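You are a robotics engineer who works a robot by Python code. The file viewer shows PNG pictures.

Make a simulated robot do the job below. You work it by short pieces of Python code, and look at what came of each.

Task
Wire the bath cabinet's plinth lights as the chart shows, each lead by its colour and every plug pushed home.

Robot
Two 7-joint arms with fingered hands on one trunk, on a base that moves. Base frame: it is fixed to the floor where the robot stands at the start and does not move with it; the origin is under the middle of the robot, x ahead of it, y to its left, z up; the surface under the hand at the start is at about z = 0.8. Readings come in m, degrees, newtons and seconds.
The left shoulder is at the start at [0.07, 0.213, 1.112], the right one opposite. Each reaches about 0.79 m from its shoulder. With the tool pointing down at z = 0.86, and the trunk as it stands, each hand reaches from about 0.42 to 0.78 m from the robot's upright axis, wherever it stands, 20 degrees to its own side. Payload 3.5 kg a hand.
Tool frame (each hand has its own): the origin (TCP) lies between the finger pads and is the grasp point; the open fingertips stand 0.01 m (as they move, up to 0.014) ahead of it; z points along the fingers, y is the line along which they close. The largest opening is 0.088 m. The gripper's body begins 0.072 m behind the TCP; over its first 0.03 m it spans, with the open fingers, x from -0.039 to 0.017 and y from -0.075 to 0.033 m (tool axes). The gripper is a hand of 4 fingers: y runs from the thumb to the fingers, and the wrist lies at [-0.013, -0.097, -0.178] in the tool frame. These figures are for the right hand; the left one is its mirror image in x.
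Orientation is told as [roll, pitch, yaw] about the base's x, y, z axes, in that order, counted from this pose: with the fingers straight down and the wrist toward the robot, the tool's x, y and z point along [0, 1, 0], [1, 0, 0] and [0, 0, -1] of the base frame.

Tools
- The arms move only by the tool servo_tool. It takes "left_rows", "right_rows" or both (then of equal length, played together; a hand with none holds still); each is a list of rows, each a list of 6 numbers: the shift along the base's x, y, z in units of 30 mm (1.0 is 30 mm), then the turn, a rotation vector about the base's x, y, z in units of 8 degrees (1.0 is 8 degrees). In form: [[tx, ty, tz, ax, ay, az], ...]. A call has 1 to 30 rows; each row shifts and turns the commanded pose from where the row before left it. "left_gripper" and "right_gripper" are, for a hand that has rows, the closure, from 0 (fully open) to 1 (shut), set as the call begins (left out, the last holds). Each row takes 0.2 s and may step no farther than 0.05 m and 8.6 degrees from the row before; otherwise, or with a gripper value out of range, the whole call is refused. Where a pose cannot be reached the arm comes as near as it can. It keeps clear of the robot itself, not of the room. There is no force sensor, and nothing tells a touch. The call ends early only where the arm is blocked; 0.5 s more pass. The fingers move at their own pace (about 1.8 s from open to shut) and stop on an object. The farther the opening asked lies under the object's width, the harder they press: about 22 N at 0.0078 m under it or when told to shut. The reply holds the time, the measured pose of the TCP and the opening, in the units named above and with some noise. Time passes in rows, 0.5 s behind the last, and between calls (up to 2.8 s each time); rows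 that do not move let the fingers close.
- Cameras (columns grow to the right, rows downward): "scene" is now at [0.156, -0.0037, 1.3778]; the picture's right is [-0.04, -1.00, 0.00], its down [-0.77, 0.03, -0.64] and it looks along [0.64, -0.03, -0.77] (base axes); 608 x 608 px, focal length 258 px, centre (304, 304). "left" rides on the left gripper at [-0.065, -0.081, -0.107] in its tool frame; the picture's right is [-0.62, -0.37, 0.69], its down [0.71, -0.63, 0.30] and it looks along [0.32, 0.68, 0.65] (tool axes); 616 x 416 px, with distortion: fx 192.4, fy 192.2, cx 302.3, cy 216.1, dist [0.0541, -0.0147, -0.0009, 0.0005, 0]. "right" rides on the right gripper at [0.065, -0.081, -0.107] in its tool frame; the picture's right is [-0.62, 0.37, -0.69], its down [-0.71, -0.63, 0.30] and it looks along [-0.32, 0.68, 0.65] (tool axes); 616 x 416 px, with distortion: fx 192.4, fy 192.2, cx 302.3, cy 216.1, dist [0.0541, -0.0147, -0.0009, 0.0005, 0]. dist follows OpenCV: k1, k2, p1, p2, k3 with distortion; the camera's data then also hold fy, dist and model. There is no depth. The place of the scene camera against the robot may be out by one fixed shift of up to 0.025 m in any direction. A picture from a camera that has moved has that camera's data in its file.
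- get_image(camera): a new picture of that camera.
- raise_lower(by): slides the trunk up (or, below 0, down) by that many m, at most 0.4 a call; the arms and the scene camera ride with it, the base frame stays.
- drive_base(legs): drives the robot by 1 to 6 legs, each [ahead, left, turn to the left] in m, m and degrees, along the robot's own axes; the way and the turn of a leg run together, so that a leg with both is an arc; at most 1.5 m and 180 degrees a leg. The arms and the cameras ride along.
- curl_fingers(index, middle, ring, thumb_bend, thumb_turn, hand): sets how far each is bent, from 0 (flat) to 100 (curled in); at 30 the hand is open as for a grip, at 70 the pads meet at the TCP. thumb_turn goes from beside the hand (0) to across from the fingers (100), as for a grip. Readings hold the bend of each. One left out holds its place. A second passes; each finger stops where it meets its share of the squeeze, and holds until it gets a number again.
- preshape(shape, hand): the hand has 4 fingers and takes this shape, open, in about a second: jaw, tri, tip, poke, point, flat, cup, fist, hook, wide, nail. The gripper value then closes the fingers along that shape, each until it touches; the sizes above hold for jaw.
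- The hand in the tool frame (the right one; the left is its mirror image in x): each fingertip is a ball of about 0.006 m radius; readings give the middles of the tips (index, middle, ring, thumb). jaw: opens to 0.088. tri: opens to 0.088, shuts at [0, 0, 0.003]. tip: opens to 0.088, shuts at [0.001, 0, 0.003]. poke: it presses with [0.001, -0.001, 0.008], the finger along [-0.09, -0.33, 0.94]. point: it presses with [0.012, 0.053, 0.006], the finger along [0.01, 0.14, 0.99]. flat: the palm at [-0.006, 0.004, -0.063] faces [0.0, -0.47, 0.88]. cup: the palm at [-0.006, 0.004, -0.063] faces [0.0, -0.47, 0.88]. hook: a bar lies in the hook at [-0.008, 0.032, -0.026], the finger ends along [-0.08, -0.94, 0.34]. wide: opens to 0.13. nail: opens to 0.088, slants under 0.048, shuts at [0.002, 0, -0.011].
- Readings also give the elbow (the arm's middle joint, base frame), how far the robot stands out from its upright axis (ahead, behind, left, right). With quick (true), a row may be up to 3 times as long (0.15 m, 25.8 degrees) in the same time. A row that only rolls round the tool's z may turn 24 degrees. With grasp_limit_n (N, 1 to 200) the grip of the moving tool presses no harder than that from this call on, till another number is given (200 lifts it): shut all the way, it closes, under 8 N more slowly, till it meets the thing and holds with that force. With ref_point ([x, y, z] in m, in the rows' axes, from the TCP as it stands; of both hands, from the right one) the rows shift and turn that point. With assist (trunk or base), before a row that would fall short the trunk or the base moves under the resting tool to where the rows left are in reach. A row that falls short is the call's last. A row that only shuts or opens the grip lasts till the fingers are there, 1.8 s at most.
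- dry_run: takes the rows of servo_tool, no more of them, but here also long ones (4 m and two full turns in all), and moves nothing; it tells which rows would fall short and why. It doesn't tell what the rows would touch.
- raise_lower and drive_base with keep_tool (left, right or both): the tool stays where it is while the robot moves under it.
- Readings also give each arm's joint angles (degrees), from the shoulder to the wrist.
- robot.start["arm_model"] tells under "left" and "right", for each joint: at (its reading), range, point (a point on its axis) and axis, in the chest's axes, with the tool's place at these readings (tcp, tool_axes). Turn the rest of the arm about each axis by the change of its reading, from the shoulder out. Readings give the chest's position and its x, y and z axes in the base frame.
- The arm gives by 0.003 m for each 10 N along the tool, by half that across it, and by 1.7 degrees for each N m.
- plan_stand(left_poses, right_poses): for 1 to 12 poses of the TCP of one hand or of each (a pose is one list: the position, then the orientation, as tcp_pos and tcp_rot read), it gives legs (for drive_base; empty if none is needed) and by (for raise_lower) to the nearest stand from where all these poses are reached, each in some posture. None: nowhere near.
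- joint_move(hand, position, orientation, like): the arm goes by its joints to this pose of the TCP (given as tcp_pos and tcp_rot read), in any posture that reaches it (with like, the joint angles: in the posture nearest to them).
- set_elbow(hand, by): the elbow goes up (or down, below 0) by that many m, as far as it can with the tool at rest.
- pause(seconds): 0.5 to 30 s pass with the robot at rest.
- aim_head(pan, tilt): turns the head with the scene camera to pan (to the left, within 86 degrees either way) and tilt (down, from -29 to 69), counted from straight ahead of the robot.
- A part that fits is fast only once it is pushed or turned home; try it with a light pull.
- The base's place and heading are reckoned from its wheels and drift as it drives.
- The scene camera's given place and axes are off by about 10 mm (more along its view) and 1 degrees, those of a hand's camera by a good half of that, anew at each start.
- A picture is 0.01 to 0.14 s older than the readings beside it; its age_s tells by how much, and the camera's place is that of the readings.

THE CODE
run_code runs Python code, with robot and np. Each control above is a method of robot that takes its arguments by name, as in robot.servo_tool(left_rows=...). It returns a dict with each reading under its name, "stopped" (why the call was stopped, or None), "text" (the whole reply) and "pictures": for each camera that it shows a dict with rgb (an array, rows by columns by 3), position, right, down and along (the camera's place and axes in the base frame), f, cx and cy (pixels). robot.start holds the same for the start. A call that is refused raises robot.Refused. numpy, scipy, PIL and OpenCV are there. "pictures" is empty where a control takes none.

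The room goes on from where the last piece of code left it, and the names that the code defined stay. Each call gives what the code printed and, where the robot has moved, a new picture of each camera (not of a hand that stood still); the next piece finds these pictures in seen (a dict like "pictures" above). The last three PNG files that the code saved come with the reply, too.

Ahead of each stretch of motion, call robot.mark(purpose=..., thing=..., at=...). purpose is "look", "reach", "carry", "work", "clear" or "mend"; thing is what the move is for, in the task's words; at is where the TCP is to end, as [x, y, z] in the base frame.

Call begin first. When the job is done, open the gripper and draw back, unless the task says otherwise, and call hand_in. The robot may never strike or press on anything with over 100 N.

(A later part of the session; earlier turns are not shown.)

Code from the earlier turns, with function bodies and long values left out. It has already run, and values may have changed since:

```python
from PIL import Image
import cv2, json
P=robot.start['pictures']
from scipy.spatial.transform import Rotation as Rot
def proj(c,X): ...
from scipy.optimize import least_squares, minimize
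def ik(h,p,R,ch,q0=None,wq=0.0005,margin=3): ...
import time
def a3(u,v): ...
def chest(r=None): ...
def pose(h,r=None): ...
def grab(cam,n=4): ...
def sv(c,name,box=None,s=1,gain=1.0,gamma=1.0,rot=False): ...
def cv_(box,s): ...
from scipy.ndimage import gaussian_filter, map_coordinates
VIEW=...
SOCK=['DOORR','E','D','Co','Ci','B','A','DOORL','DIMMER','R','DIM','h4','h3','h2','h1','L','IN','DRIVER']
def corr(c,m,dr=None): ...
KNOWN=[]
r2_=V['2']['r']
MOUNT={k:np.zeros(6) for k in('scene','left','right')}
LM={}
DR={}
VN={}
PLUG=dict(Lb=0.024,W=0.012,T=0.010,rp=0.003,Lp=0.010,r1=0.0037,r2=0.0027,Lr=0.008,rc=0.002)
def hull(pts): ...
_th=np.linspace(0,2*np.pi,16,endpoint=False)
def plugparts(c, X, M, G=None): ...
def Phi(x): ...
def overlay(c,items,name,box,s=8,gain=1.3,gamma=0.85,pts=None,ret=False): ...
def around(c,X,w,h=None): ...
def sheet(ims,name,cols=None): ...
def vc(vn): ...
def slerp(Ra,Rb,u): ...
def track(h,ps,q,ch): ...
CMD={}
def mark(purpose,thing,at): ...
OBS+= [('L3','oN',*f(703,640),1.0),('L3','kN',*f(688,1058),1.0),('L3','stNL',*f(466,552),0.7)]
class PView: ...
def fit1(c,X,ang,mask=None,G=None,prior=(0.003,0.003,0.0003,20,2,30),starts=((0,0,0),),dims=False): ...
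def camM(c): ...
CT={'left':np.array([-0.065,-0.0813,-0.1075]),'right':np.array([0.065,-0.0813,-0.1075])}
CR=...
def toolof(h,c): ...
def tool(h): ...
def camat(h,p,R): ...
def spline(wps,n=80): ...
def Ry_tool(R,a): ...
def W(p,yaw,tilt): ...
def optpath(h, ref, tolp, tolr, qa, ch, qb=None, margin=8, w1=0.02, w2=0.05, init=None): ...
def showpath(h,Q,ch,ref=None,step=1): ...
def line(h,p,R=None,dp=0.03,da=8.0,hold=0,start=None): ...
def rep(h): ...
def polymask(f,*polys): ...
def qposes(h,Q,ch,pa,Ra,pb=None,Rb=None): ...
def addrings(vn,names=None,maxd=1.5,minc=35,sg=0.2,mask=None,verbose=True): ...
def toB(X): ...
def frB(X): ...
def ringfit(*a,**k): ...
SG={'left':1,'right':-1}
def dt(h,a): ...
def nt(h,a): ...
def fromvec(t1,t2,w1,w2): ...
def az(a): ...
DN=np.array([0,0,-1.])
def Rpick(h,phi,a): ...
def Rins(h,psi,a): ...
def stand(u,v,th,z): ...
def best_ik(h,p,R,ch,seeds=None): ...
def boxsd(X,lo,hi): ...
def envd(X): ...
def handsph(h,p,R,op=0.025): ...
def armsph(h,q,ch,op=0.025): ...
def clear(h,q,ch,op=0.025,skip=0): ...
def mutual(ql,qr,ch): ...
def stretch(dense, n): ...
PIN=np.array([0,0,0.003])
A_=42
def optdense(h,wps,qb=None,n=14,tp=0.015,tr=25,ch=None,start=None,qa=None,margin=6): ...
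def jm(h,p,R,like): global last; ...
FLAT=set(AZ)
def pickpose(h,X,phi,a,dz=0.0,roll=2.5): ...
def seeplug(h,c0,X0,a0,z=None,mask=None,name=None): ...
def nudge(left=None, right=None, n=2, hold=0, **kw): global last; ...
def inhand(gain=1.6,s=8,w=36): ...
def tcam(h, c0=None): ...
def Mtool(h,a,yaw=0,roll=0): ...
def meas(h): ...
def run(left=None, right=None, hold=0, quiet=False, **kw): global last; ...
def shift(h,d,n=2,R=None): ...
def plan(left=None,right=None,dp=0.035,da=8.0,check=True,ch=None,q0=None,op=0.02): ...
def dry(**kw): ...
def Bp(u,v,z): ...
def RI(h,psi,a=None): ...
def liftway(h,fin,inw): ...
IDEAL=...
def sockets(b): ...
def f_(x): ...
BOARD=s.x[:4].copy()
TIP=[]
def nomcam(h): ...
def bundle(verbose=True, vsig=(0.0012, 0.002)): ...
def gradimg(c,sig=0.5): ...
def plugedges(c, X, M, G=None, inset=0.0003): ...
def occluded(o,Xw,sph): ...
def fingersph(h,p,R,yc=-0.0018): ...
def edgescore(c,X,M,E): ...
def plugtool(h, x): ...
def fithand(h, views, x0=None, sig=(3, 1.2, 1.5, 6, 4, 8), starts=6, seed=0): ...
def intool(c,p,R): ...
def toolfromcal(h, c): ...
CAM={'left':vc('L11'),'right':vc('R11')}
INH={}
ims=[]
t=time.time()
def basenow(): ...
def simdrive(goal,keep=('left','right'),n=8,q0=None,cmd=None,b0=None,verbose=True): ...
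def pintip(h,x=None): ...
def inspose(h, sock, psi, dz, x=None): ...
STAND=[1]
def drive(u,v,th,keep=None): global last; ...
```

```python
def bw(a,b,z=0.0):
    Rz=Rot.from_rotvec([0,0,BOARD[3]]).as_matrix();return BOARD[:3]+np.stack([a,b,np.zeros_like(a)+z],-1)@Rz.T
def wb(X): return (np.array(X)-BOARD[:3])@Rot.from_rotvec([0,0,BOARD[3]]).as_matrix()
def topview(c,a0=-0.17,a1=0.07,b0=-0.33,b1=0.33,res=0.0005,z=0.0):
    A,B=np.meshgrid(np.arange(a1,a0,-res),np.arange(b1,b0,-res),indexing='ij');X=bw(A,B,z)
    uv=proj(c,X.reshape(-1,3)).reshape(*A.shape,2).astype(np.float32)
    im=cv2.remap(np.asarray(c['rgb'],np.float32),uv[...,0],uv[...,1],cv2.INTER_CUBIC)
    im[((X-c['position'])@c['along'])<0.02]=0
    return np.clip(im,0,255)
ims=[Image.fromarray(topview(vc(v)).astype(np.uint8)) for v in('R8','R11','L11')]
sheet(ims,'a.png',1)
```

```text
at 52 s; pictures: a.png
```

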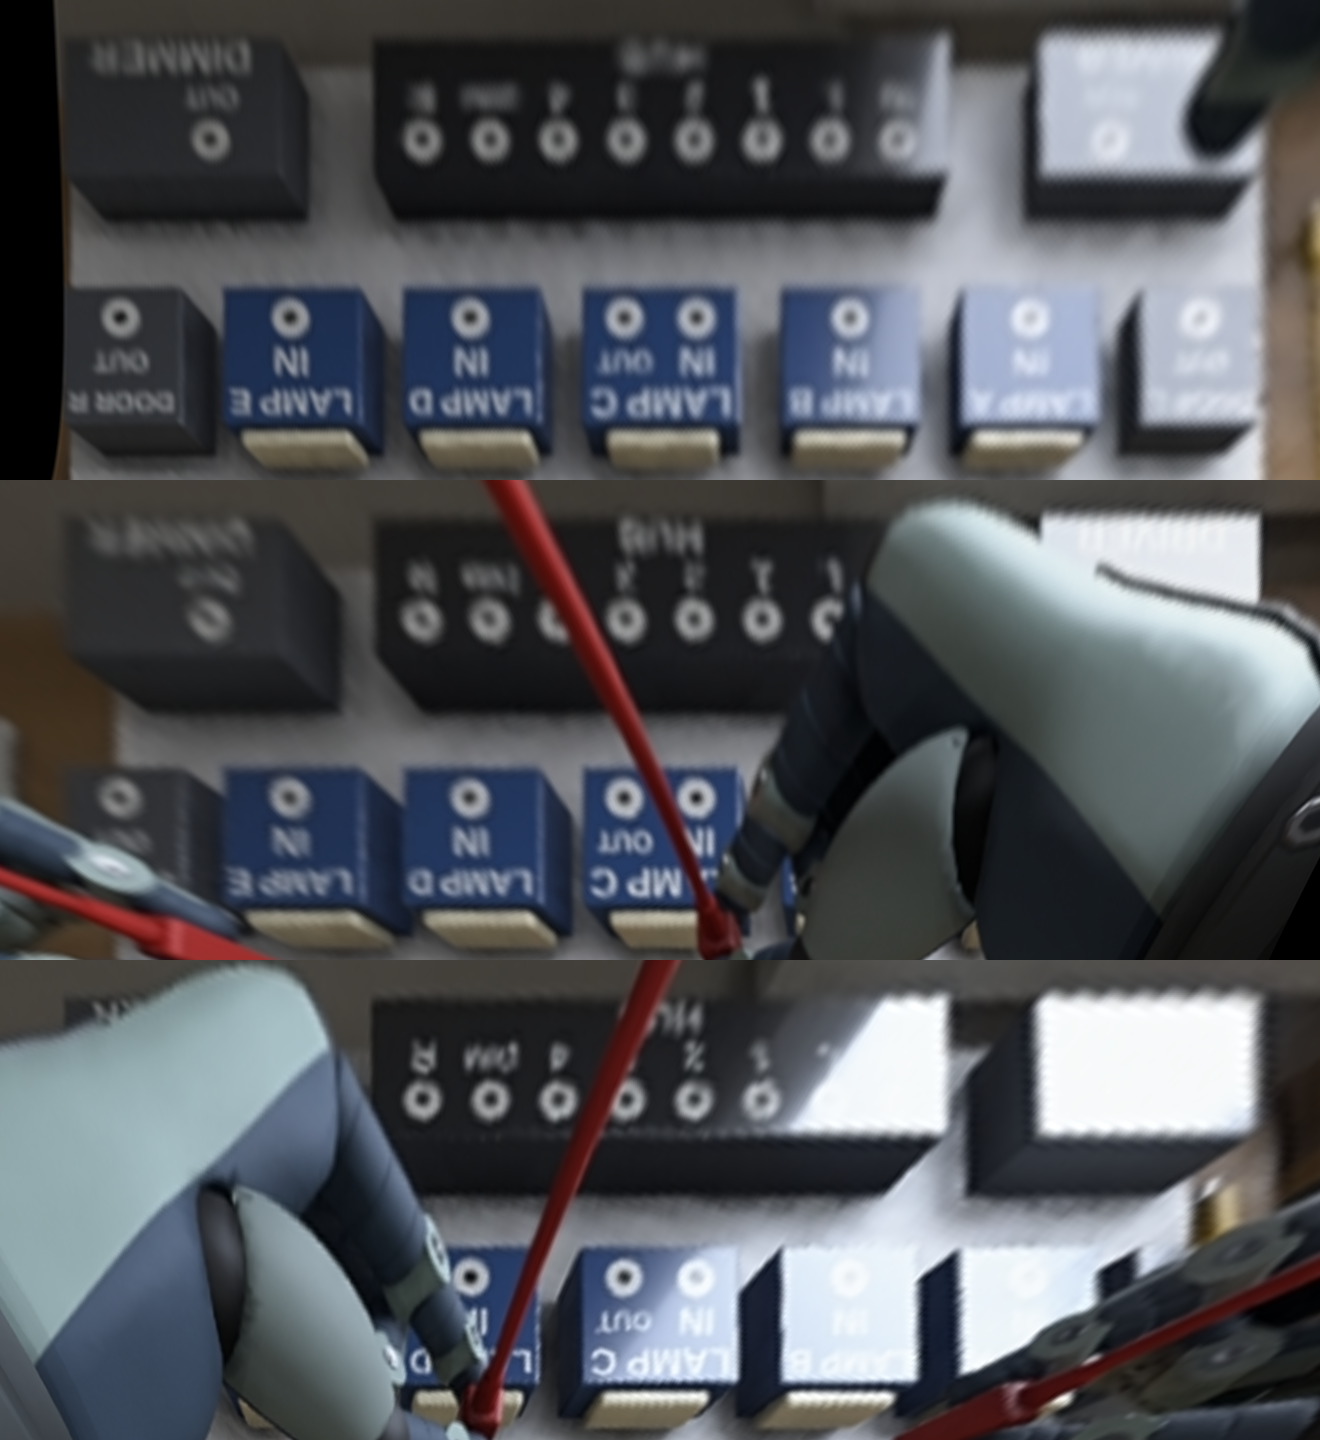

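```python
RECT=[(-.018,.052,-.143,.143),(-.018,.052,.19,.30),(-.018,.052,-.30,-.19),(-.142,-.074,-.038,.038)]+[(-.142,-.074,s*b-w,s*b+w) for s in(1,-1) for b,w in((.095,.033),(.185,.033),(.27,.029))]
def modedges():
    Pn=[];T=[]
    for a0,a1,b0,b1 in RECT:
        for a in(a0,a1):
            for b in np.arange(b0+.005,b1-.004,.007): Pn.append((a,b));T.append((0,1))
        for b in(b0,b1):
            for a in np.arange(a0+.005,a1-.004,.007): Pn.append((a,b));T.append((1,0))
    Pn=np.array(Pn);T=np.array(T)*1e-4
    return bw(Pn[:,0],Pn[:,1]),bw(Pn[:,0]+T[:,0],Pn[:,1]+T[:,1])
OWN={'left':[(0,208),(58,218),(130,188),(215,168),(240,180),(296,222),(312,232),(320,270),(300,282),(262,293),(185,282),(150,335),(102,385),(100,416),(0,416)],
     'right':[(616,228),(560,232),(470,196),(385,174),(365,182),(300,228),(284,240),(278,274),(300,288),(338,302),(418,288),(455,342),(505,385),(505,416),(616,416)]}
PLUGGED={}
def vismask(h,c,other=True):
    m=np.ones((416,616),np.uint8)
    cv2.fillPoly(m,[np.array(OWN[h],np.int32)],0)
    o='left' if h=='right' else 'right'
    if other:
        X,r_=handsph(o,*CMD[o],0.012);p,R=CMD[o]
        X=np.vstack([X,[p+R@(PIN+dt(o,A_)*k) for k in(-.02,-.008,.004,.014)],p+R@[0,-.07,-.14],p+R@[0,-.097,-.178]]);r_=np.r_[r_+.003,[.009]*4,.05,.055]
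        for x,rr in zip(X,r_):
            if (x-c['position'])@c['along']>rr+0.02:
                d=x-c['position'];d/=np.linalg.norm(d);e1=np.cross(d,[0,0,1.]);e1/=np.linalg.norm(e1);e2=np.cross(d,e1)
                uv=proj(c,x+rr*(np.outer(np.cos(_th),e1)+np.outer(np.sin(_th),e2)))
                if np.abs(uv).max()<1500: cv2.fillPoly(m,[np.round(uv).astype(np.int32)],0)
    for n in PLUGGED:
        X=LM[n]
        if (X-c['position'])@c['along']>0.05:
            uv=proj(c,np.array([X+[a,b,z] for a in(-.008,.008) for b in(-.008,.008) for z in(0,.034)]))
            if np.abs(uv).max()<1500: cv2.fillPoly(m,[np.round(hull(uv)).astype(np.int32)],0)
    return m
def inview(c,X,m=None,b=4):
    X=np.atleast_2d(X);d=X-c['position'];z=d@c['along'];ok=z>0.35*np.linalg.norm(d,axis=1);uv=np.atleast_2d(proj(c,X));H,W_=c['rgb'].shape[:2]
    ok&=(uv[:,0]>b)&(uv[:,0]<W_-b-1)&(uv[:,1]>b)&(uv[:,1]<H-b-1)
    if m is not None: ok[ok]&=m[np.round(uv[ok,1]).astype(int),np.round(uv[ok,0]).astype(int)]>0
    return ok,uv
def locate(h,c0,coarse=0.0,ps=0.0012,rs=0.25,verbose=True,edges=True,cmd=None):
    p0,R0_=cmd or CMD[h]
    def cam(x):
        c=camat(h,p0+x[:3],Rot.from_rotvec(x[3:]).as_matrix()@R0_);c['rgb']=c0['rgb']
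        if '_g' in c0: c['_g']=c0['_g']
        return c
    gradimg(c0);x=np.zeros(6);c=cam(x);m=vismask(h,c);G=np.asarray(c0['rgb'],float).mean(2)
    names=[n for n in SOCK if n not in PLUGGED];XS=np.array([LM[n] for n in names]);circ=np.stack([np.cos(_th),np.sin(_th),0*_th],1)
    if coarse:
        ok,_=inview(c,XS,m,12);best=(-1e9,)
        for dx in np.arange(-coarse,coarse+1e-6,0.001):
            for dy in np.arange(-coarse,coarse+1e-6,0.001):
                Y=XS[ok]-[dx,dy,0];Z=np.concatenate([Y[:,None]+circ*k for k in(0.0005,0.0065,0.0125)],1);uv=proj(c,Z.reshape(-1,3))
                I=map_coordinates(G,[uv[:,1],uv[:,0]],order=1,mode='nearest').reshape(len(Y),3,16)
                sc=np.clip(np.percentile(I[:,1],20,axis=1)-np.maximum(I[:,0].mean(1),np.median(I[:,2],axis=1)),0,60).sum()
                if sc>best[0]: best=(sc,dx,dy)
        if best[0]>40: x[:2]=best[1:]
    c=cam(x);ok,uvs=inview(c,XS,m,8);RO=[]
    for n,o_,uv in zip(names,ok,uvs):
        if not o_: continue
        try: o=ringfit(c,*uv,z=LM[n][2],mask=m)
        except Exception: continue
        if o is not None and np.linalg.norm(o['uv']-uv)<3 and o['k'][1]>25 and o['k'][2]<-0.6*o['k'][1] and o['rms']<0.13*o['k'][1]: RO.append((n,o['uv'],0.08+1.2*o['rms']/o['k'][1]))
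    E0,E1=modedges();EO=None
    def res(x):
        c=cam(x);out=[x[:3]/np.array([max(ps,coarse/2)]*2+[ps]),np.degrees(x[3:])/rs]
        if RO: out.append(((np.atleast_2d(proj(c,np.array([LM[o[0]] for o in RO])))-np.array([o[1] for o in RO]))/np.array([o[2] for o in RO])[:,None]).ravel())
        if EO is not None and len(EO[0]): out.append(((np.atleast_2d(proj(c,EO[0]))-EO[1])*EO[2]).sum(1)/0.6)
        return np.concatenate(out)
    for it in range(3 if edges else 1):
        if it or not RO:
            c=cam(x);ok,uv=inview(c,E0,m,6);uv=uv[ok]
            if len(uv):
                t=np.atleast_2d(proj(c,E1[ok]))-uv;t/=np.linalg.norm(t,axis=1)[:,None];nr=np.stack([-t[:,1],t[:,0]],1)
                w=1.5 if len(RO)>1 or it==2 else 3;ss=np.arange(-w-.5,w+.51,.25);Q=uv[:,None]+nr[:,None]*ss[None,:,None]
                I=np.stack([map_coordinates((g/16)**2,[Q[...,1],Q[...,0]],order=3,mode='nearest') for g in gradimg(c0)],-1);g=np.linalg.norm(I[:,4:]-I[:,:-4],axis=2);k=g.argmax(1);good=(k>0)&(k<g.shape[1]-1)&(g.max(1)>22)
                i=np.where(good)[0];k=k[i];off=ss[2:-2][k]+0.25*0.5*(g[i,k-1]-g[i,k+1])/(g[i,k-1]-2*g[i,k]+g[i,k+1]-1e-9)
                EO=(E0[ok][i],uv[i]+nr[i]*off[:,None],nr[i])
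        s=least_squares(res,x,loss='soft_l1',x_scale=0.001);x=s.x
    c=cam(x);cov=np.linalg.inv(s.jac.T@s.jac);p=p0+x[:3];R=Rot.from_rotvec(x[3:]).as_matrix()@R0_
    er=np.atleast_2d(proj(c,np.array([LM[o[0]] for o in RO])))-np.array([o[1] for o in RO]) if RO else np.zeros((1,2))
    if verbose: print(h,'loc d',(x[:3]*1000).round(1),np.degrees(x[3:]).round(2),'sd',(np.sqrt(np.diag(cov)[:3])*1000).round(2),'rings',[o[0] for o in RO],np.sqrt((er**2).mean()).round(2),'edges',0 if EO is None else len(EO[0]),'' if EO is None or not len(EO[0]) else np.median(np.abs(s.fun[-len(EO[0]):])*0.6).round(2))
    return dict(c=c,p=p,R=R,rings=RO,cov=cov)
SN={}
def snap(coarse=0.0,n=5,update=True,**kw):
    t=time.time()
    for h in('left','right'): SN[h]=locate(h,grab(h,n),coarse,**kw)
    if update:
        for h in SN: CMD[h]=(SN[h]['p'],SN[h]['R'])
    return dict(SN)
def ring(X,r=0.0095): 
    t=np.linspace(0,2*np.pi,33);return X+r*np.stack([np.cos(t),np.sin(t),0*t],1)
def bothviews(h,sn=None):
    sn=sn or SN;o='left' if h=='right' else 'right';return [intool(sn[k]['c'],sn[h]['p'],sn[h]['R']) for k in(h,o)]
t=time.time();sA=snap(0.01);print(time.time()-t)
for h in('left','right'):
    x,sc=fithand(h,bothviews(h),starts=4);print(h,x.round(1),round(sc),(pintip(h,x)[0]*1000).round(1),(pintip(h)[0]*1000).round(1));INH[h]=(INH[h]+x)/2
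```

```text
left loc d [-1.5  2.4 -0.5] [ 0.01 -0.29 -0.09] sd [0.51 0.39 0.59] rings ['Co', 'R', 'DIM', 'h4', 'h3', 'h2'] 0.11 edges 182 0.16
right loc d [-1.9  1.2 -1.1] [ 0.03 -0.12 -0.07] sd [0.26 0.21 0.37] rings ['DOORR', 'E', 'D', 'Co', 'Ci', 'DIMMER', 'R', 'DIM', 'h3', 'h2', 'h1'] 0.07 edges 108 0.12
9.837717771530151
left [ 3.8 -0.6  0.6 42.5 -0.4 -1.2] -194 [18.2 -0.8 20.5] [18.3 -0.8 19.8]
right [ 4.1 -1.2  1.1 44.8  1.3  0.9] -199 [-17.4  -0.6  21.9] [-17.3  -0.1  22.1]
at 52 s; pictures: none, as the robot has not moved
```

```python
def move(left=None,right=None,dp=0.035,da=8.0,minc=0.008,minm=0.012,op=0.02,**kw):
    PS=plan(left,right,dp,da,op=op);ch=chest();ok=True
    for h in PS:
        Q=plan.Q[h];c=[clear(h,q,ch,op,skip=2)[0] for q in Q]
        if min(c[1:])<min(minc,c[0]-0.002): ok=False;print('too close',h)
    mm=[mutual(a,b,ch) for a,b in zip(plan.Q['left'],plan.Q['right'])]
    if min(mm[1:])<min(minm,mm[0]-0.002): ok=False;print('arms too close')
    if ok and dry(**PS):
        r=run(**PS,**kw);return not r['stopped']
    print('NOT RUN');return False
def look(h,sock,sn=None,name='a.png',fit=True,w=34,s=10,gain=1.5,gamma=0.8,**kw):
    sn=sn or SN;vs=bothviews(h,sn);p,R=sn[h]['p'],sn[h]['R']
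    vs=[v for v in vs if inview(v,PIN,b=14)[0][0]]
    x=INH[h]
    if fit: x,sc=fithand(h,vs,x0=INH[h],sig=(1.5,0.7,0.8,3,2,5),starts=3,**kw)
    ims=[];So=R.T@(LM[sock]-p)
    for xx,nm in((INH[h],'prior'),(x,'fit')):
        tip,d=pintip(h,xx);e=wb(p+R@tip)-wb(LM[sock]);dw=toB(R@d);print(nm,xx.round(1),'tip-socket (u,v,z) mm',(e*1000).round(2),'lean deg',np.degrees(dw[:2]).round(1))
    X,M=plugtool(h,x)
    for c in vs:
        rg_=[proj(c,(ring(LM[sock],r_)-p)@R) for r_ in(0.0095,0.0035)]
        ims.append(overlay(c,[plugparts(c,X,M)]+rg_,'',around(c,(X+So)/2,w,w*1.1),s,gain=gain,gamma=gamma,ret=True))
    sheet(ims,name);return x
tl_=inspose('left','IN',-60,0.028)
if move(left=[(tl_[0]*0.6+CMD['left'][0]*0.4+[0,0,0.025],slerp(CMD['left'][1],tl_[1],0.7)),tl_],right=[(Bp(0.90,-0.20,0.945),RI('right',60))]):
    sB=snap();xl=look('left','IN')
```

```text
left rows 11 ikerr [0.    0.001] clear (0.046, 'mods', 7, 11) end (0.046, 'mods', 7) q [97, 28, 62, 49, 26, 12, 5] min [97, 28, 55, 49, 24, -12, -40] max [123, 95, 62, 101, 35, 16, 5]
right rows 11 ikerr [0.    0.001] clear (0.082, 'mods', 8, 1) end (0.086, 'mods', 7) q [105, 6, 57, 65, 16, 4, 6] min [100, -12, 57, 52, 7, -14, -4] max [105, 6, 58, 65, 16, 4, 6]
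mutual (0.141, 5)
every row is in reach
left cmd [ 1.0549 -0.1853  0.9131] cam-cmd [ 3.2 -1.6  2.6] read-cmd [ 1.7 -3.2  1.1] rot [ 0.1  0.4 -0. ] tips [[-1.1, 8.5, 4.2], [1.1, -11.9, 3.5]] q [99, 28, 59, 50, 26, 11, 8]
right cmd [ 0.8721 -0.2991  0.945 ] cam-cmd [ 2.6 -2.9  1.1] read-cmd [ 2.3 -3.9 -0.1] rot [0.1 0.3 0.1] tips [[1.4, 6.1, 4.3], [-1.2, -12.1, 2.9]] q [107, 6, 56, 66, 16, 3, 8]
t 55.9
left loc d [1.9 0.4 1.2] [-0.34 -0.05 -0.59] sd [0.3  0.27 0.47] rings ['DRIVER'] 0.21 edges 57 0.28
right loc d [ 0.3 -0.9  0.3] [0.24 0.29 0.01] sd [0.32 0.2  0.35] rings ['Co', 'Ci', 'B', 'A', 'DIM', 'h4', 'h3', 'h2', 'h1', 'L', 'IN', 'DRIVER'] 0.1 edges 133 0.34
prior [ 3.6 -1.   0.5 42.1  0.4  1.3] tip-socket (u,v,z) mm [ 1.83  0.45 29.22] lean deg [ 0.1 -0.3]
fit [ 5.9 -0.9  0.8 44.   0.1  1. ] tip-socket (u,v,z) mm [ 2.36 -0.71 26.93] lean deg [ 0.7 -2.1]
at 56 s; pictures: scene, right, left, a.png
```

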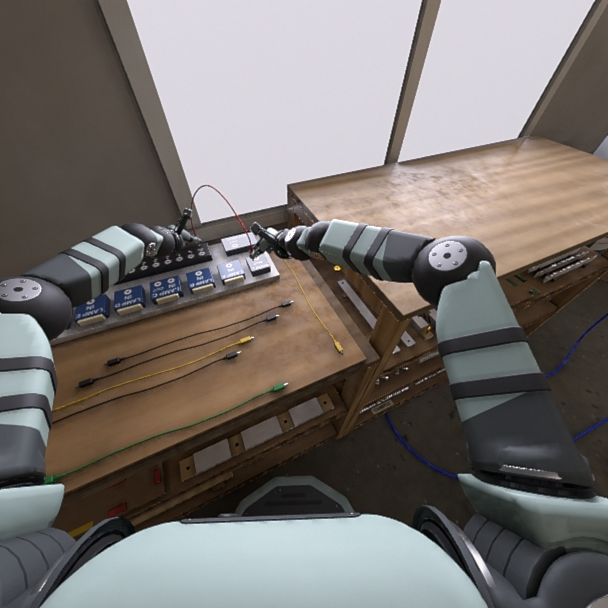

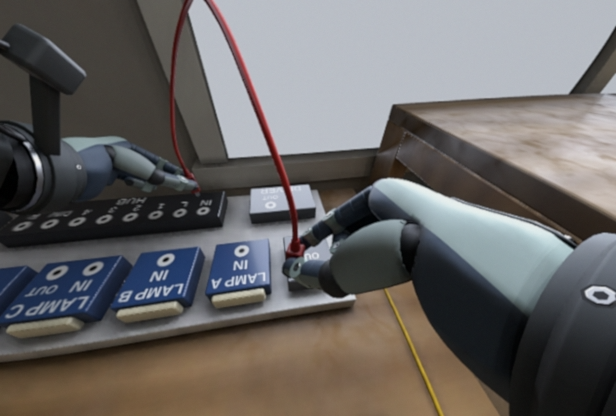

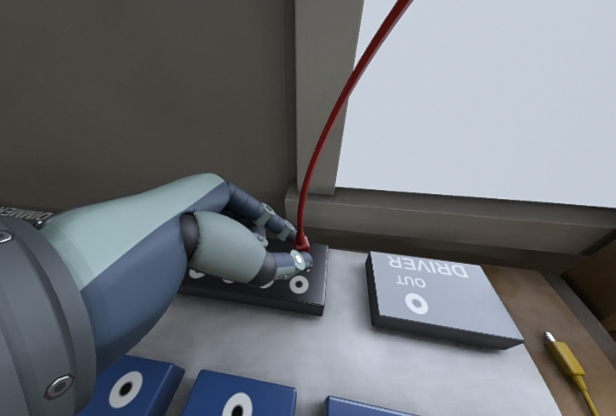

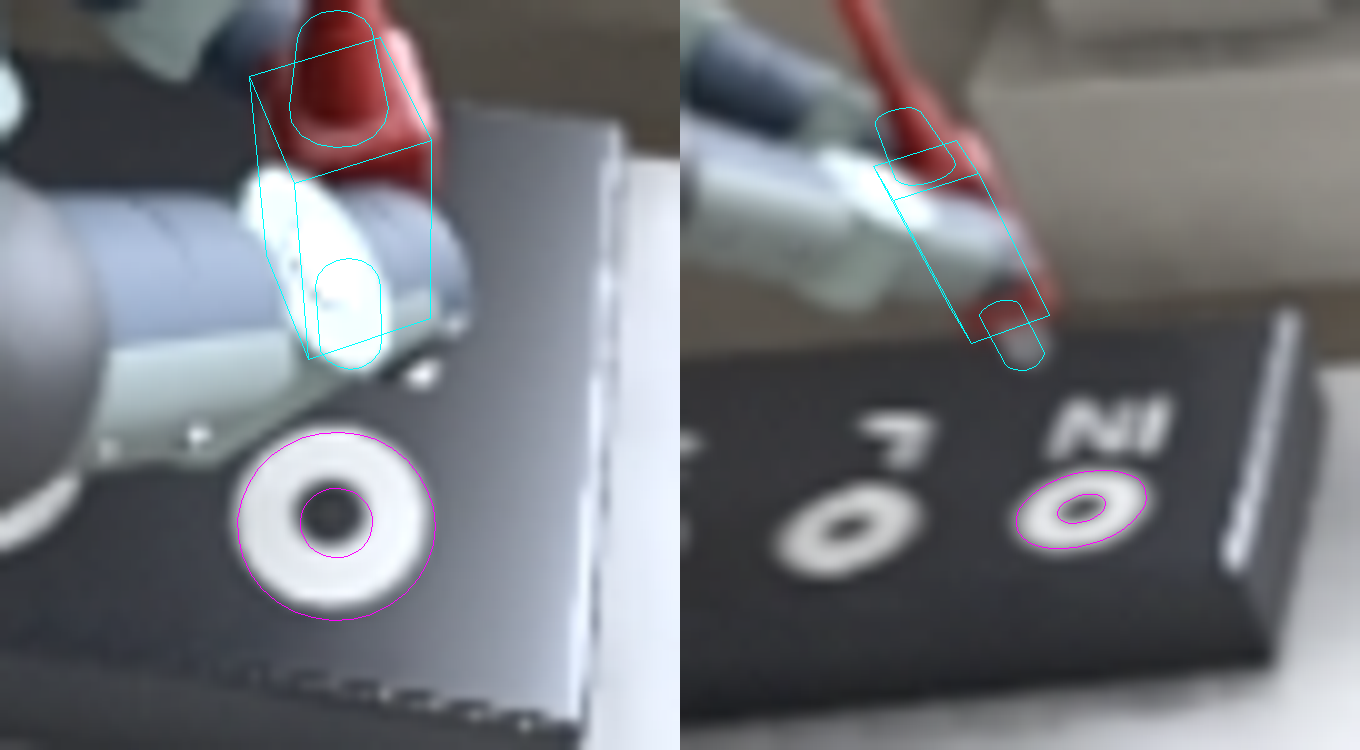

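```python
def ringfit2(c,X,ro=None,ri=None,free=False,mask=None):
    # fits the ring in the socket plane with full projection; returns the picture place of its centre
    ro=ro or RING[0];ri=ri or RING[1];X=np.array(X,float);uv0=proj(c,X)
    J=np.stack([proj(c,X+[0.001,0,0])-uv0,proj(c,X+[0,0.001,0])-uv0],1)/0.001;Ji=np.linalg.inv(J)
    w=int(np.ceil(np.linalg.norm(J,axis=1).max()*ro*1.3))+4;H,W_=c['rgb'].shape[:2];u0,v0=np.round(uv0).astype(int)
    U,Vv=np.meshgrid(np.arange(max(u0-w,0),min(u0+w+1,W_)),np.arange(max(v0-w,0),min(v0+w+1,H)));U=U.ravel();Vv=Vv.ravel()
    if mask is not None: k=mask[Vv,U]>0;U=U[k];Vv=Vv[k]
    if len(U)<25: return None
    pts=np.stack([U,Vv],1).astype(float)
    if 'dist' in c:
        K=np.array([[c['f'],0,c['cx']],[0,c['fy'],c['cy']],[0,0,1.]]);n=cv2.undistortPointsIter(pts[:,None],K,np.array(c['dist'],float),None,None,(3,30,1e-9))[:,0]
    else: n=(pts-[c['cx'],c['cy']])/c['f']
    d=n[:,:1]*c['right']+n[:,1:]*c['down']+c['along'];Q=(c['position']+d*((X[2]-c['position'][2])/d[:,2])[:,None]-X)[:,:2]*1000
    img=np.asarray(c['rgb'],float)[Vv,U].mean(1);x=np.array([0,0,0.8,ro*1000,ri*1000]);Jm=Ji*1000
    for it in range(3):
        e=Q-x[:2];r=np.linalg.norm(e,axis=1)+1e-9;g=np.linalg.norm((e/r[:,None])@Jm,axis=1);m=r<x[3]+np.minimum(2.2*g+0.3,3.2)
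        if m.sum()<15: return None
        def res(y):
            z=x.copy();z[:len(y)]=y;e=Q[m]-z[:2];r=np.linalg.norm(e,axis=1)+1e-9;gg=np.linalg.norm((e/r[:,None])@Jm,axis=1)*abs(z[2])
            A=Phi((z[3]-r)/gg)-Phi((-z[3]-r)/gg);B=Phi((z[4]-r)/gg)-Phi((-z[4]-r)/gg);M=np.stack([np.ones(len(r)),A,B,(1-A)*e[:,0]/10,(1-A)*e[:,1]/10],1)
            k=np.linalg.lstsq(M,img[m],rcond=None)[0];res.k=k;return np.r_[M@k-img[m],(z[2]-0.8)*20]
        s=least_squares(res,x[:5 if free else 3],loss='soft_l1',f_scale=6,max_nfev=30);x[:len(s.x)]=s.x
    rr=res(s.x);frac=m.sum()/(np.pi*np.mean((x[3]+np.minimum(2.2*g[m]+.3,3.2))**2)/abs(np.linalg.det(Jm)))
    return dict(uv=proj(c,X+[x[0]/1000,x[1]/1000,0]),sig=x[2],ro=x[3]/1000,ri=x[4]/1000,k=res.k,rms=np.sqrt(np.mean(rr**2)),frac=frac,d=x[:2].copy())
RING=[0.0095,0.0035]
OWN['left']=[(0,208),(58,218),(130,188),(215,170),(238,182),(290,220),(310,232),(317,268),(308,272),(287,280),(262,291),(185,280),(150,335),(100,385),(98,416),(0,416)]
OWN['right']=[(616,230),(560,234),(470,198),(385,176),(366,184),(303,228),(286,240),(280,270),(292,281),(314,291),(338,300),(416,286),(455,342),(508,385),(508,416),(616,416)]
c=SN['left']['c'];m=vismask('left',c)
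for n in('IN','DRIVER','B','Ci','L'):
    o=ringfit2(c,LM[n],free=True,mask=m);print(n,o and {k:np.round(v,4) for k,v in o.items()})
c=SN['right']['c']
for n in('IN','B','Ci','A'):
    o=ringfit2(c,LM[n],free=True);print(n,o and {k:np.round(v,4) for k,v in o.items()})
sv(SN['left']['c'],'a.png',(90,360,280,416),7,1.0,1.0)
```

```text
IN {'uv': array([298.5924, 283.7665]), 'sig': np.float64(0.6177), 'ro': np.float64(0.0091), 'ri': np.float64(0.0034), 'k': array([  44.8554,  112.1904, -126.8527,   -2.8773,  -16.9363]), 'rms': np.float64(6.3385), 'frac': np.float64(0.883), 'd': array([1.0265, 0.6267])}
DRIVER {'uv': array([416.0227, 302.8047]), 'sig': np.float64(0.5684), 'ro': np.float64(0.0091), 'ri': np.float64(0.0038), 'k': array([173.8446,  54.5941, -62.57  ,   0.9791,  -0.2313]), 'rms': np.float64(2.5528), 'frac': np.float64(1.0094), 'd': array([-0.0085,  0.1434])}
B {'uv': array([236.7871, 412.4828]), 'sig': np.float64(0.7661), 'ro': np.float64(0.0091), 'ri': np.float64(0.0034), 'k': array([  61.1859,  124.845 , -173.4709,    2.8384,   -1.8838]), 'rms': np.float64(4.0504), 'frac': np.float64(0.531), 'd': array([1.1334, 1.5928])}
Ci {'uv': array([125.5724, 388.3649]), 'sig': np.float64(0.7388), 'ro': np.float64(0.0091), 'ri': np.float64(0.0034), 'k': array([  49.8338,  101.1181, -136.3679,   -3.1447,   -2.3456]), 'rms': np.float64(5.6847), 'frac': np.float64(0.9714), 'd': array([2.0681, 0.8994])}
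L None
IN {'uv': array([202.7639, 210.3859]), 'sig': np.float64(0.7855), 'ro': np.float64(0.0093), 'ri': np.float64(0.0029), 'k': array([  32.3919,  120.2415, -122.462 ,   -2.4747,   -3.4599]), 'rms': np.float64(5.1934), 'frac': np.float64(1.0032), 'd': array([ 0.0421, -0.0455])}
B {'uv': array([165.5005, 259.2937]), 'sig': np.float64(0.8224), 'ro': np.float64(0.0093), 'ri': np.float64(0.0031), 'k': array([  62.5679,  126.2947, -165.5785,   -3.8147,   -0.2099]), 'rms': np.float64(4.7482), 'frac': np.float64(0.9962), 'd': array([-0.0918, -0.0067])}
Ci {'uv': array([ 92.7246, 267.9894]), 'sig': np.float64(0.8172), 'ro': np.float64(0.0092), 'ri': np.float64(0.0032), 'k': array([  50.0735,   99.93  , -126.2182,   -3.0017,   -3.0035]), 'rms': np.float64(5.4198), 'frac': np.float64(0.9958), 'd': array([ 0.0285, -0.0181])}
A {'uv': array([241.2767, 250.3021]), 'sig': np.float64(0.7461), 'ro': np.float64(0.0092), 'ri': np.float64(0.0032), 'k': array([ 101.6424,  115.7446, -154.1597,    1.7906,  -21.3478]), 'rms': np.float64(5.0715), 'frac': np.float64(1.0127), 'd': array([-0.332 ,  0.0844])}
at 56 s; pictures: a.png
```

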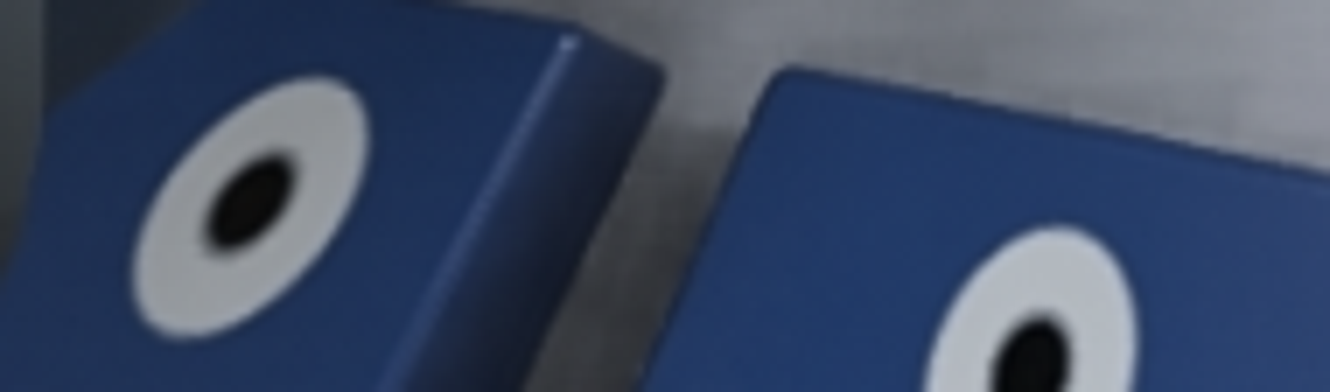

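```python
RING[:]=[0.0091,0.0034]
def locate(h,c0,coarse=0.0,ps=0.0012,rs=0.25,verbose=True,cmd=None,use=None,skip=()):
    p0,R0_=cmd or CMD[h]
    def cam(x):
        c=camat(h,p0+x[:3],Rot.from_rotvec(x[3:]).as_matrix()@R0_);c['rgb']=c0['rgb'];c['_g']=c0['_g'];return c
    gradimg(c0);x=np.zeros(6);c=cam(x);m=vismask(h,c);G=np.asarray(c0['rgb'],float).mean(2)
    names=[n for n in SOCK if n not in PLUGGED and n not in skip];XS=np.array([LM[n] for n in names]).reshape(-1,3);circ=np.stack([np.cos(_th),np.sin(_th),0*_th],1)
    if coarse:
        ok,_=inview(c,XS,m,12);best=(-1e9,)
        if ok.any():
          for dx in np.arange(-coarse,coarse+1e-6,0.001):
            for dy in np.arange(-coarse,coarse+1e-6,0.001):
                Y=XS[ok]-[dx,dy,0];Z=np.concatenate([Y[:,None]+circ*k for k in(0.0005,0.0063,0.012)],1);uv=proj(c,Z.reshape(-1,3))
                I=map_coordinates(G,[uv[:,1],uv[:,0]],order=1,mode='nearest').reshape(len(Y),3,16)
                sc=np.clip(np.percentile(I[:,1],20,axis=1)-np.maximum(I[:,0].mean(1),np.median(I[:,2],axis=1)),0,60).sum()
                if sc>best[0]: best=(sc,dx,dy)
        if best[0]>40: x[:2]=best[1:]
    RO=[]
    def res(x):
        c=cam(x);out=[x[:3]/np.array([max(ps,coarse/2)]*2+[ps]),np.degrees(x[3:])/rs]
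        if RO: out.append(((np.atleast_2d(proj(c,np.array([LM[o[0]] for o in RO])))-np.array([o[1] for o in RO]))/np.array([o[2] for o in RO])[:,None]).ravel())
        return np.concatenate(out)
    for it in range(2):
        c=cam(x);ok,uvs=inview(c,XS,m,2);RO=[]
        for n,o_ in zip(names,ok):
            if not o_: continue
            try: o=ringfit2(c,LM[n],mask=m)
            except Exception: continue
            if o is not None and np.linalg.norm(o['d'])<(4.5 if it==0 else 2.5) and 14<o['k'][1]<300 and o['k'][2]<-0.6*o['k'][1] and o['rms']<0.12*o['k'][1] and 0.3<abs(o['sig'])<1.4 and o['frac']>0.4:
                RO.append((n,o['uv'],(0.05+1.2*o['rms']/o['k'][1])/min(o['frac'],1)**2))
        s=least_squares(res,x,loss='soft_l1',x_scale=0.001);x=s.x
    c=cam(x);cov=np.linalg.inv(s.jac.T@s.jac);p=p0+x[:3];R=Rot.from_rotvec(x[3:]).as_matrix()@R0_
    er=np.atleast_2d(proj(c,np.array([LM[o[0]] for o in RO])))-np.array([o[1] for o in RO]) if RO else np.zeros((1,2))
    if verbose: print(h,'loc d',(x[:3]*1000).round(1),np.degrees(x[3:]).round(2),'sd',(np.sqrt(np.diag(cov)[:3])*1000).round(2),'rings',' '.join(o[0] for o in RO),'rms',np.sqrt((er**2).mean()).round(2))
    return dict(c=c,p=p,R=R,rings=RO,cov=cov)
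CMD['left']=tl_;sB=snap();xl=look('left','IN',fit=False)
ims=[overlay(tcam('left',s_['left']['c']),[plugparts(tcam('left'),*plugtool('left',INH['left']))],'',(280,222,322,264),14,gain=1.6,gamma=0.8,ret=True) for s_ in(sA,sB)]
sheet(ims,'b.png')
```

```text
left loc d [ 1.2 -0.6  1. ] [0.11 0.11 0.09] sd [0.26 0.21 0.21] rings Ci B IN DRIVER rms 0.06
right loc d [ 0.3 -0.2  0.4] [-0.02  0.12  0.08] sd [0.26 0.15 0.28] rings Co Ci B A DIM h4 h3 h2 h1 L IN DRIVER rms 0.03
prior [ 3.6 -1.   0.5 42.1  0.4  1.3] tip-socket (u,v,z) mm [ 1.18 -0.43 29.03] lean deg [-0.1  0.1]
fit [ 3.6 -1.   0.5 42.1  0.4  1.3] tip-socket (u,v,z) mm [ 1.18 -0.43 29.03] lean deg [-0.1  0.1]
at 56 s; pictures: a.png, b.png
```

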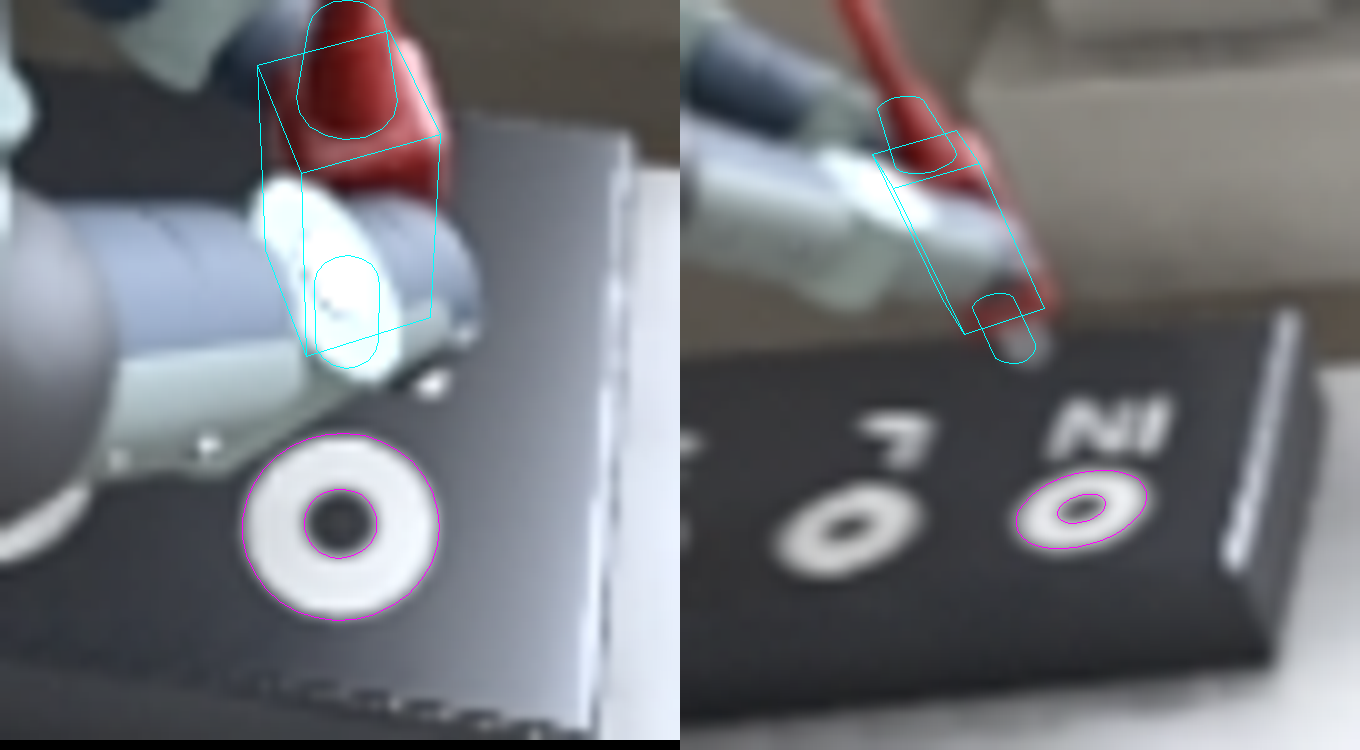

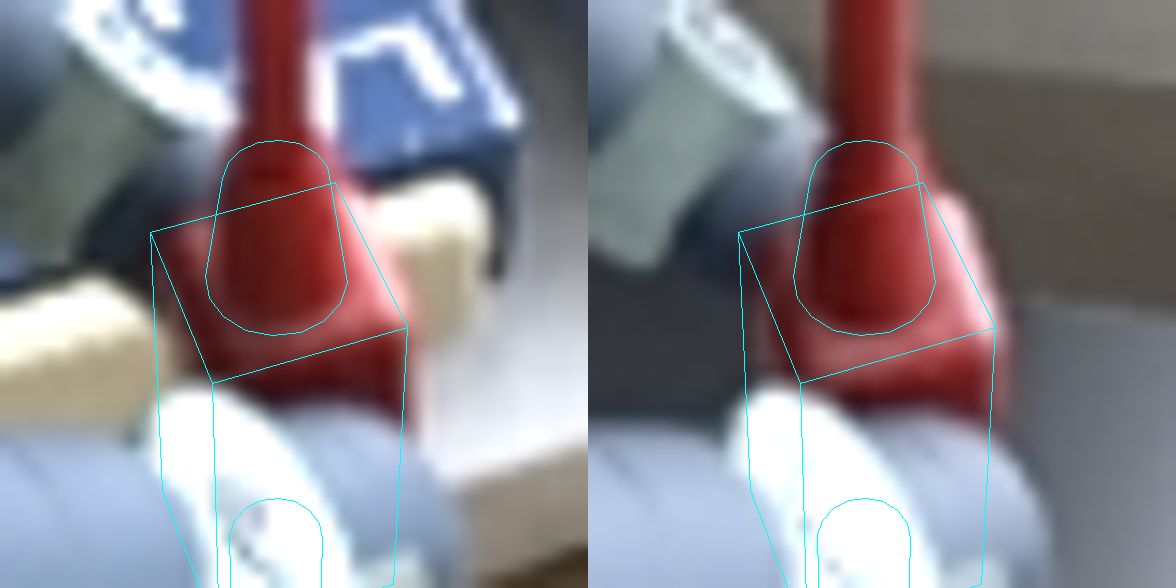

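```python
def dB(u,v,z): return frB(np.array([u,v,z])/1000)
def down(h,u,v,z,n=3,**kw):
    p,R=CMD[h];d=dB(u,v,z);ps=[(p,R)]
    fr={1:[1],2:[.7,1],3:[.45,.82,1],4:[.3,.62,.87,1]}.get(n) or np.linspace(0,1,n+1)[1:]
    for t in fr: ps.append((p+np.array([d[0],d[1],0])*min(1,t*1.6)+[0,0,d[2]*t],R))
    return run(**{h:ps},**kw)
down('left',-1.2,1.1,-26)
sC=snap();xl=look('left','IN',fit=False,w=22,s=15)
```

```text
left cmd [ 1.055  -0.1847  0.8881] cam-cmd [ 2.1 -1.8 -0.5] read-cmd [ 0.  -2.4  0.2] rot [-0.   0.3 -0.1] tips [[-1.1, 8.5, 4.2], [1.1, -11.9, 3.5]] q [96, 28, 58, 50, 23, 12, 8]
right cmd [ 0.8727 -0.3002  0.9457] cam-cmd [ 2.  -1.8  0.5] read-cmd [ 2.  -3.  -0.3] rot [-0.  -0.2  0. ] tips [[1.4, 6.1, 4.3], [-1.2, -12.1, 2.9]] q [107, 6, 56, 66, 16, 3, 8]
t 57.6
left loc d [-0.6 -0.7 -0.4] [ 0.    0.   -0.01] sd [0.15 0.22 0.39] rings B DRIVER rms 0.01
right loc d [0.  0.1 0.3] [-0.02  0.04 -0.01] sd [0.31 0.21 0.44] rings Co Ci B A h1 L DRIVER rms 0.04
prior [ 3.6 -1.   0.5 42.1  0.4  1.3] tip-socket (u,v,z) mm [-0.54 -0.07  2.66] lean deg [-0.1  0.1]
fit [ 3.6 -1.   0.5 42.1  0.4  1.3] tip-socket (u,v,z) mm [-0.54 -0.07  2.66] lean deg [-0.1  0.1]
at 58 s; pictures: scene, left, a.png
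```

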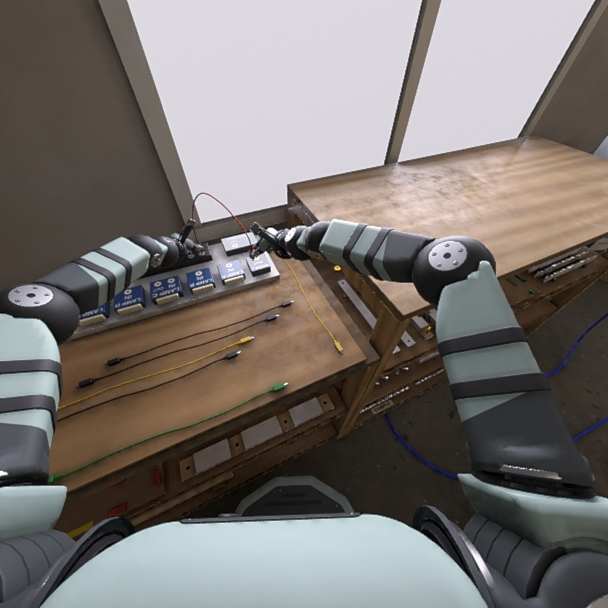

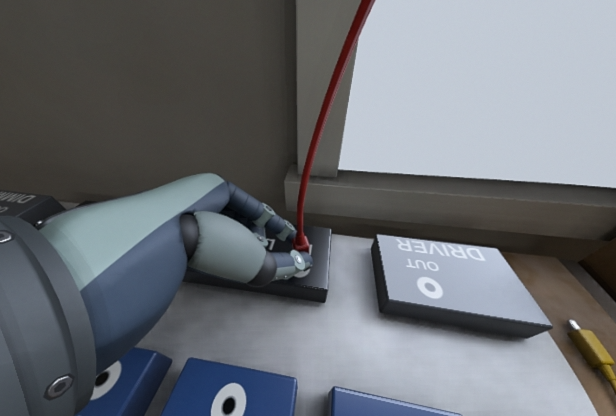

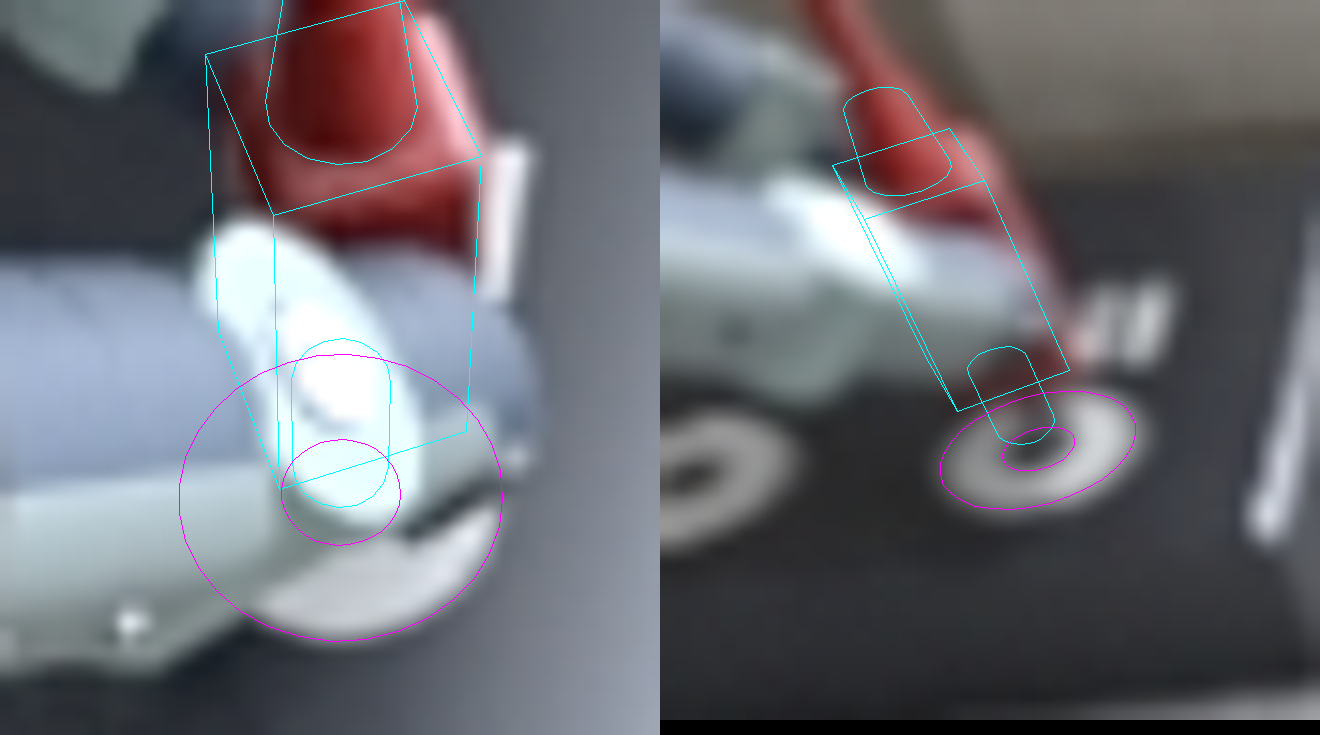

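```python
mark('work','red lead into hub IN',CMD['left'][0]+[0,0,-0.012])
down('left',0.5,0.4,-5.7,n=2)
sD=snap();xl=look('left','IN',fit=False,w=22,s=15)
```

```text
left cmd [ 1.0549 -0.185   0.8821] cam-cmd [ 1.4 -1.9  0.6] read-cmd [ 0.6 -1.2  1.7] rot [-0.1  0.1 -0.1] tips [[-1.1, 8.5, 4.2], [-0.1, -11.9, 3.0]] q [95, 28, 58, 49, 23, 12, 8]
right cmd [ 0.8727 -0.3001  0.946 ] cam-cmd [ 1.8 -1.9  0.3] read-cmd [ 1.3 -2.8  0.9] rot [-0.  -0.2  0. ] tips [[1.4, 6.1, 4.3], [-1.2, -12.1, 2.9]] q [107, 6, 56, 66, 16, 3, 8]
t 58.5
left loc d [-0.5  0.8  1.7] [-0.05  0.03  0.05] sd [0.14 0.21 0.42] rings B DRIVER rms 0.02
right loc d [-0.2 -0.   0.4] [-0.03  0.05 -0.02] sd [0.32 0.2  0.47] rings Co Ci B A DRIVER rms 0.02
prior [ 3.6 -1.   0.5 42.1  0.4  1.3] tip-socket (u,v,z) mm [-0.69  1.08 -1.37] lean deg [-0.1  0. ]
fit [ 3.6 -1.   0.5 42.1  0.4  1.3] tip-socket (u,v,z) mm [-0.69  1.08 -1.37] lean deg [-0.1  0. ]
at 59 s; pictures: scene, left, a.png
```

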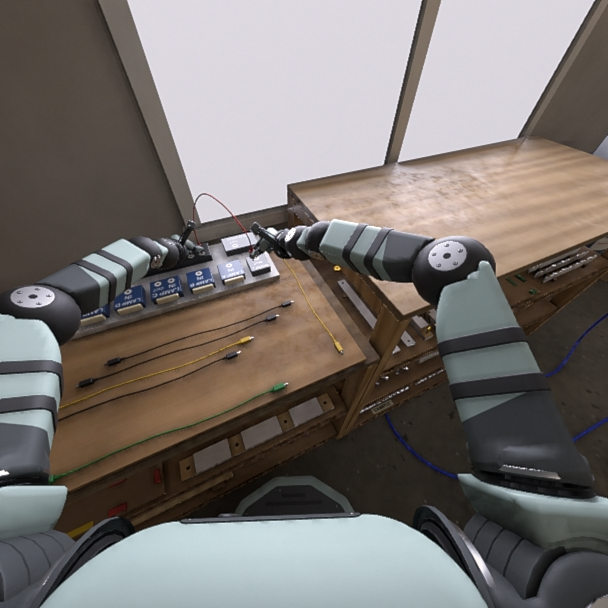

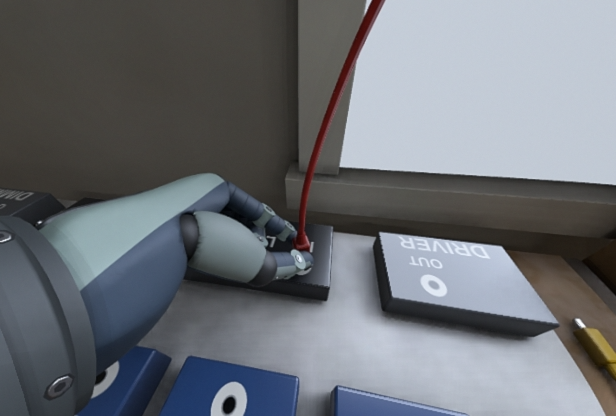

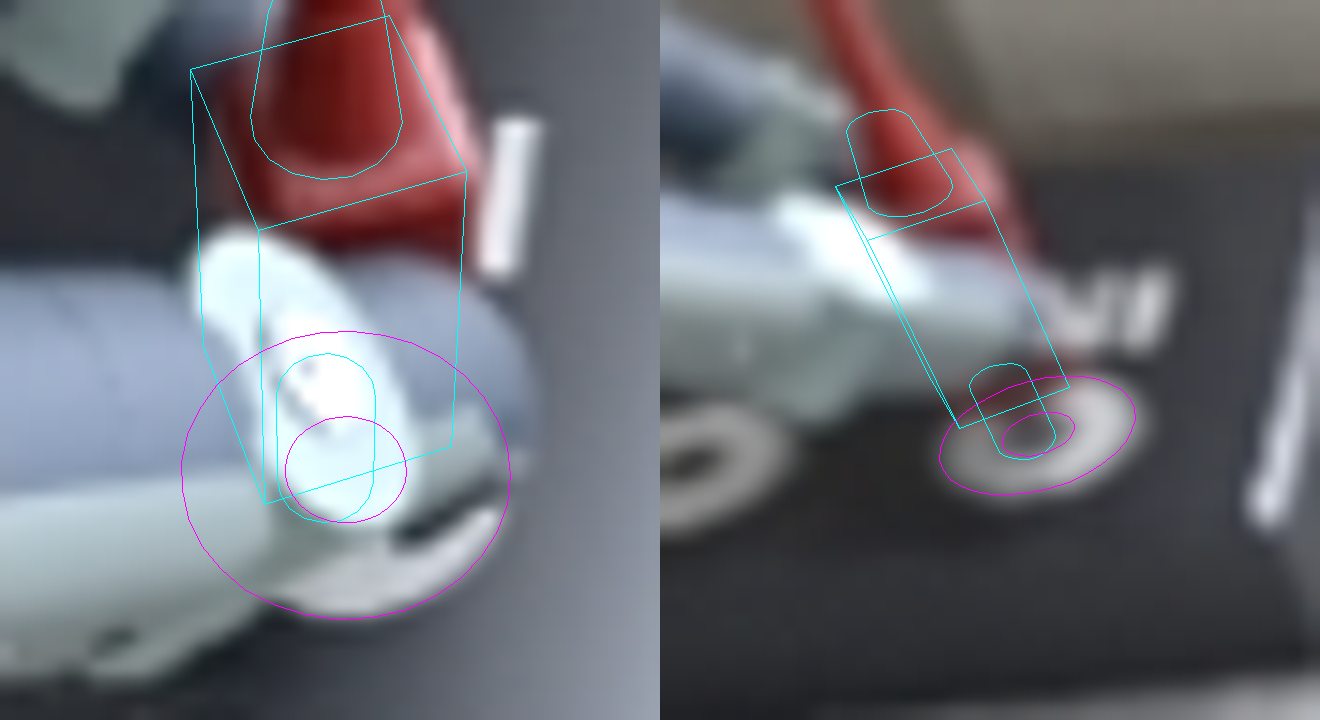

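```python
def zoomrow(sns,h,X,w=16,s=14,gain=1.7,gamma=0.7):
    box=around(sns[-1][h]['c'],X,w)
    return [overlay(s_[h]['c'],[],'',box,s,gain=gain,gamma=gamma,ret=True) for s_ in sns]
ims=zoomrow([sB,sC,sD],'right',LM['IN']+[0,0,0.012])+[overlay(s_['left']['c'],[],'',(284,226,316,258),14,gain=1.7,gamma=0.7,ret=True) for s_ in(sB,sC,sD)]
sheet(ims,'a.png',3)
```

```text
at 59 s; pictures: a.png
```

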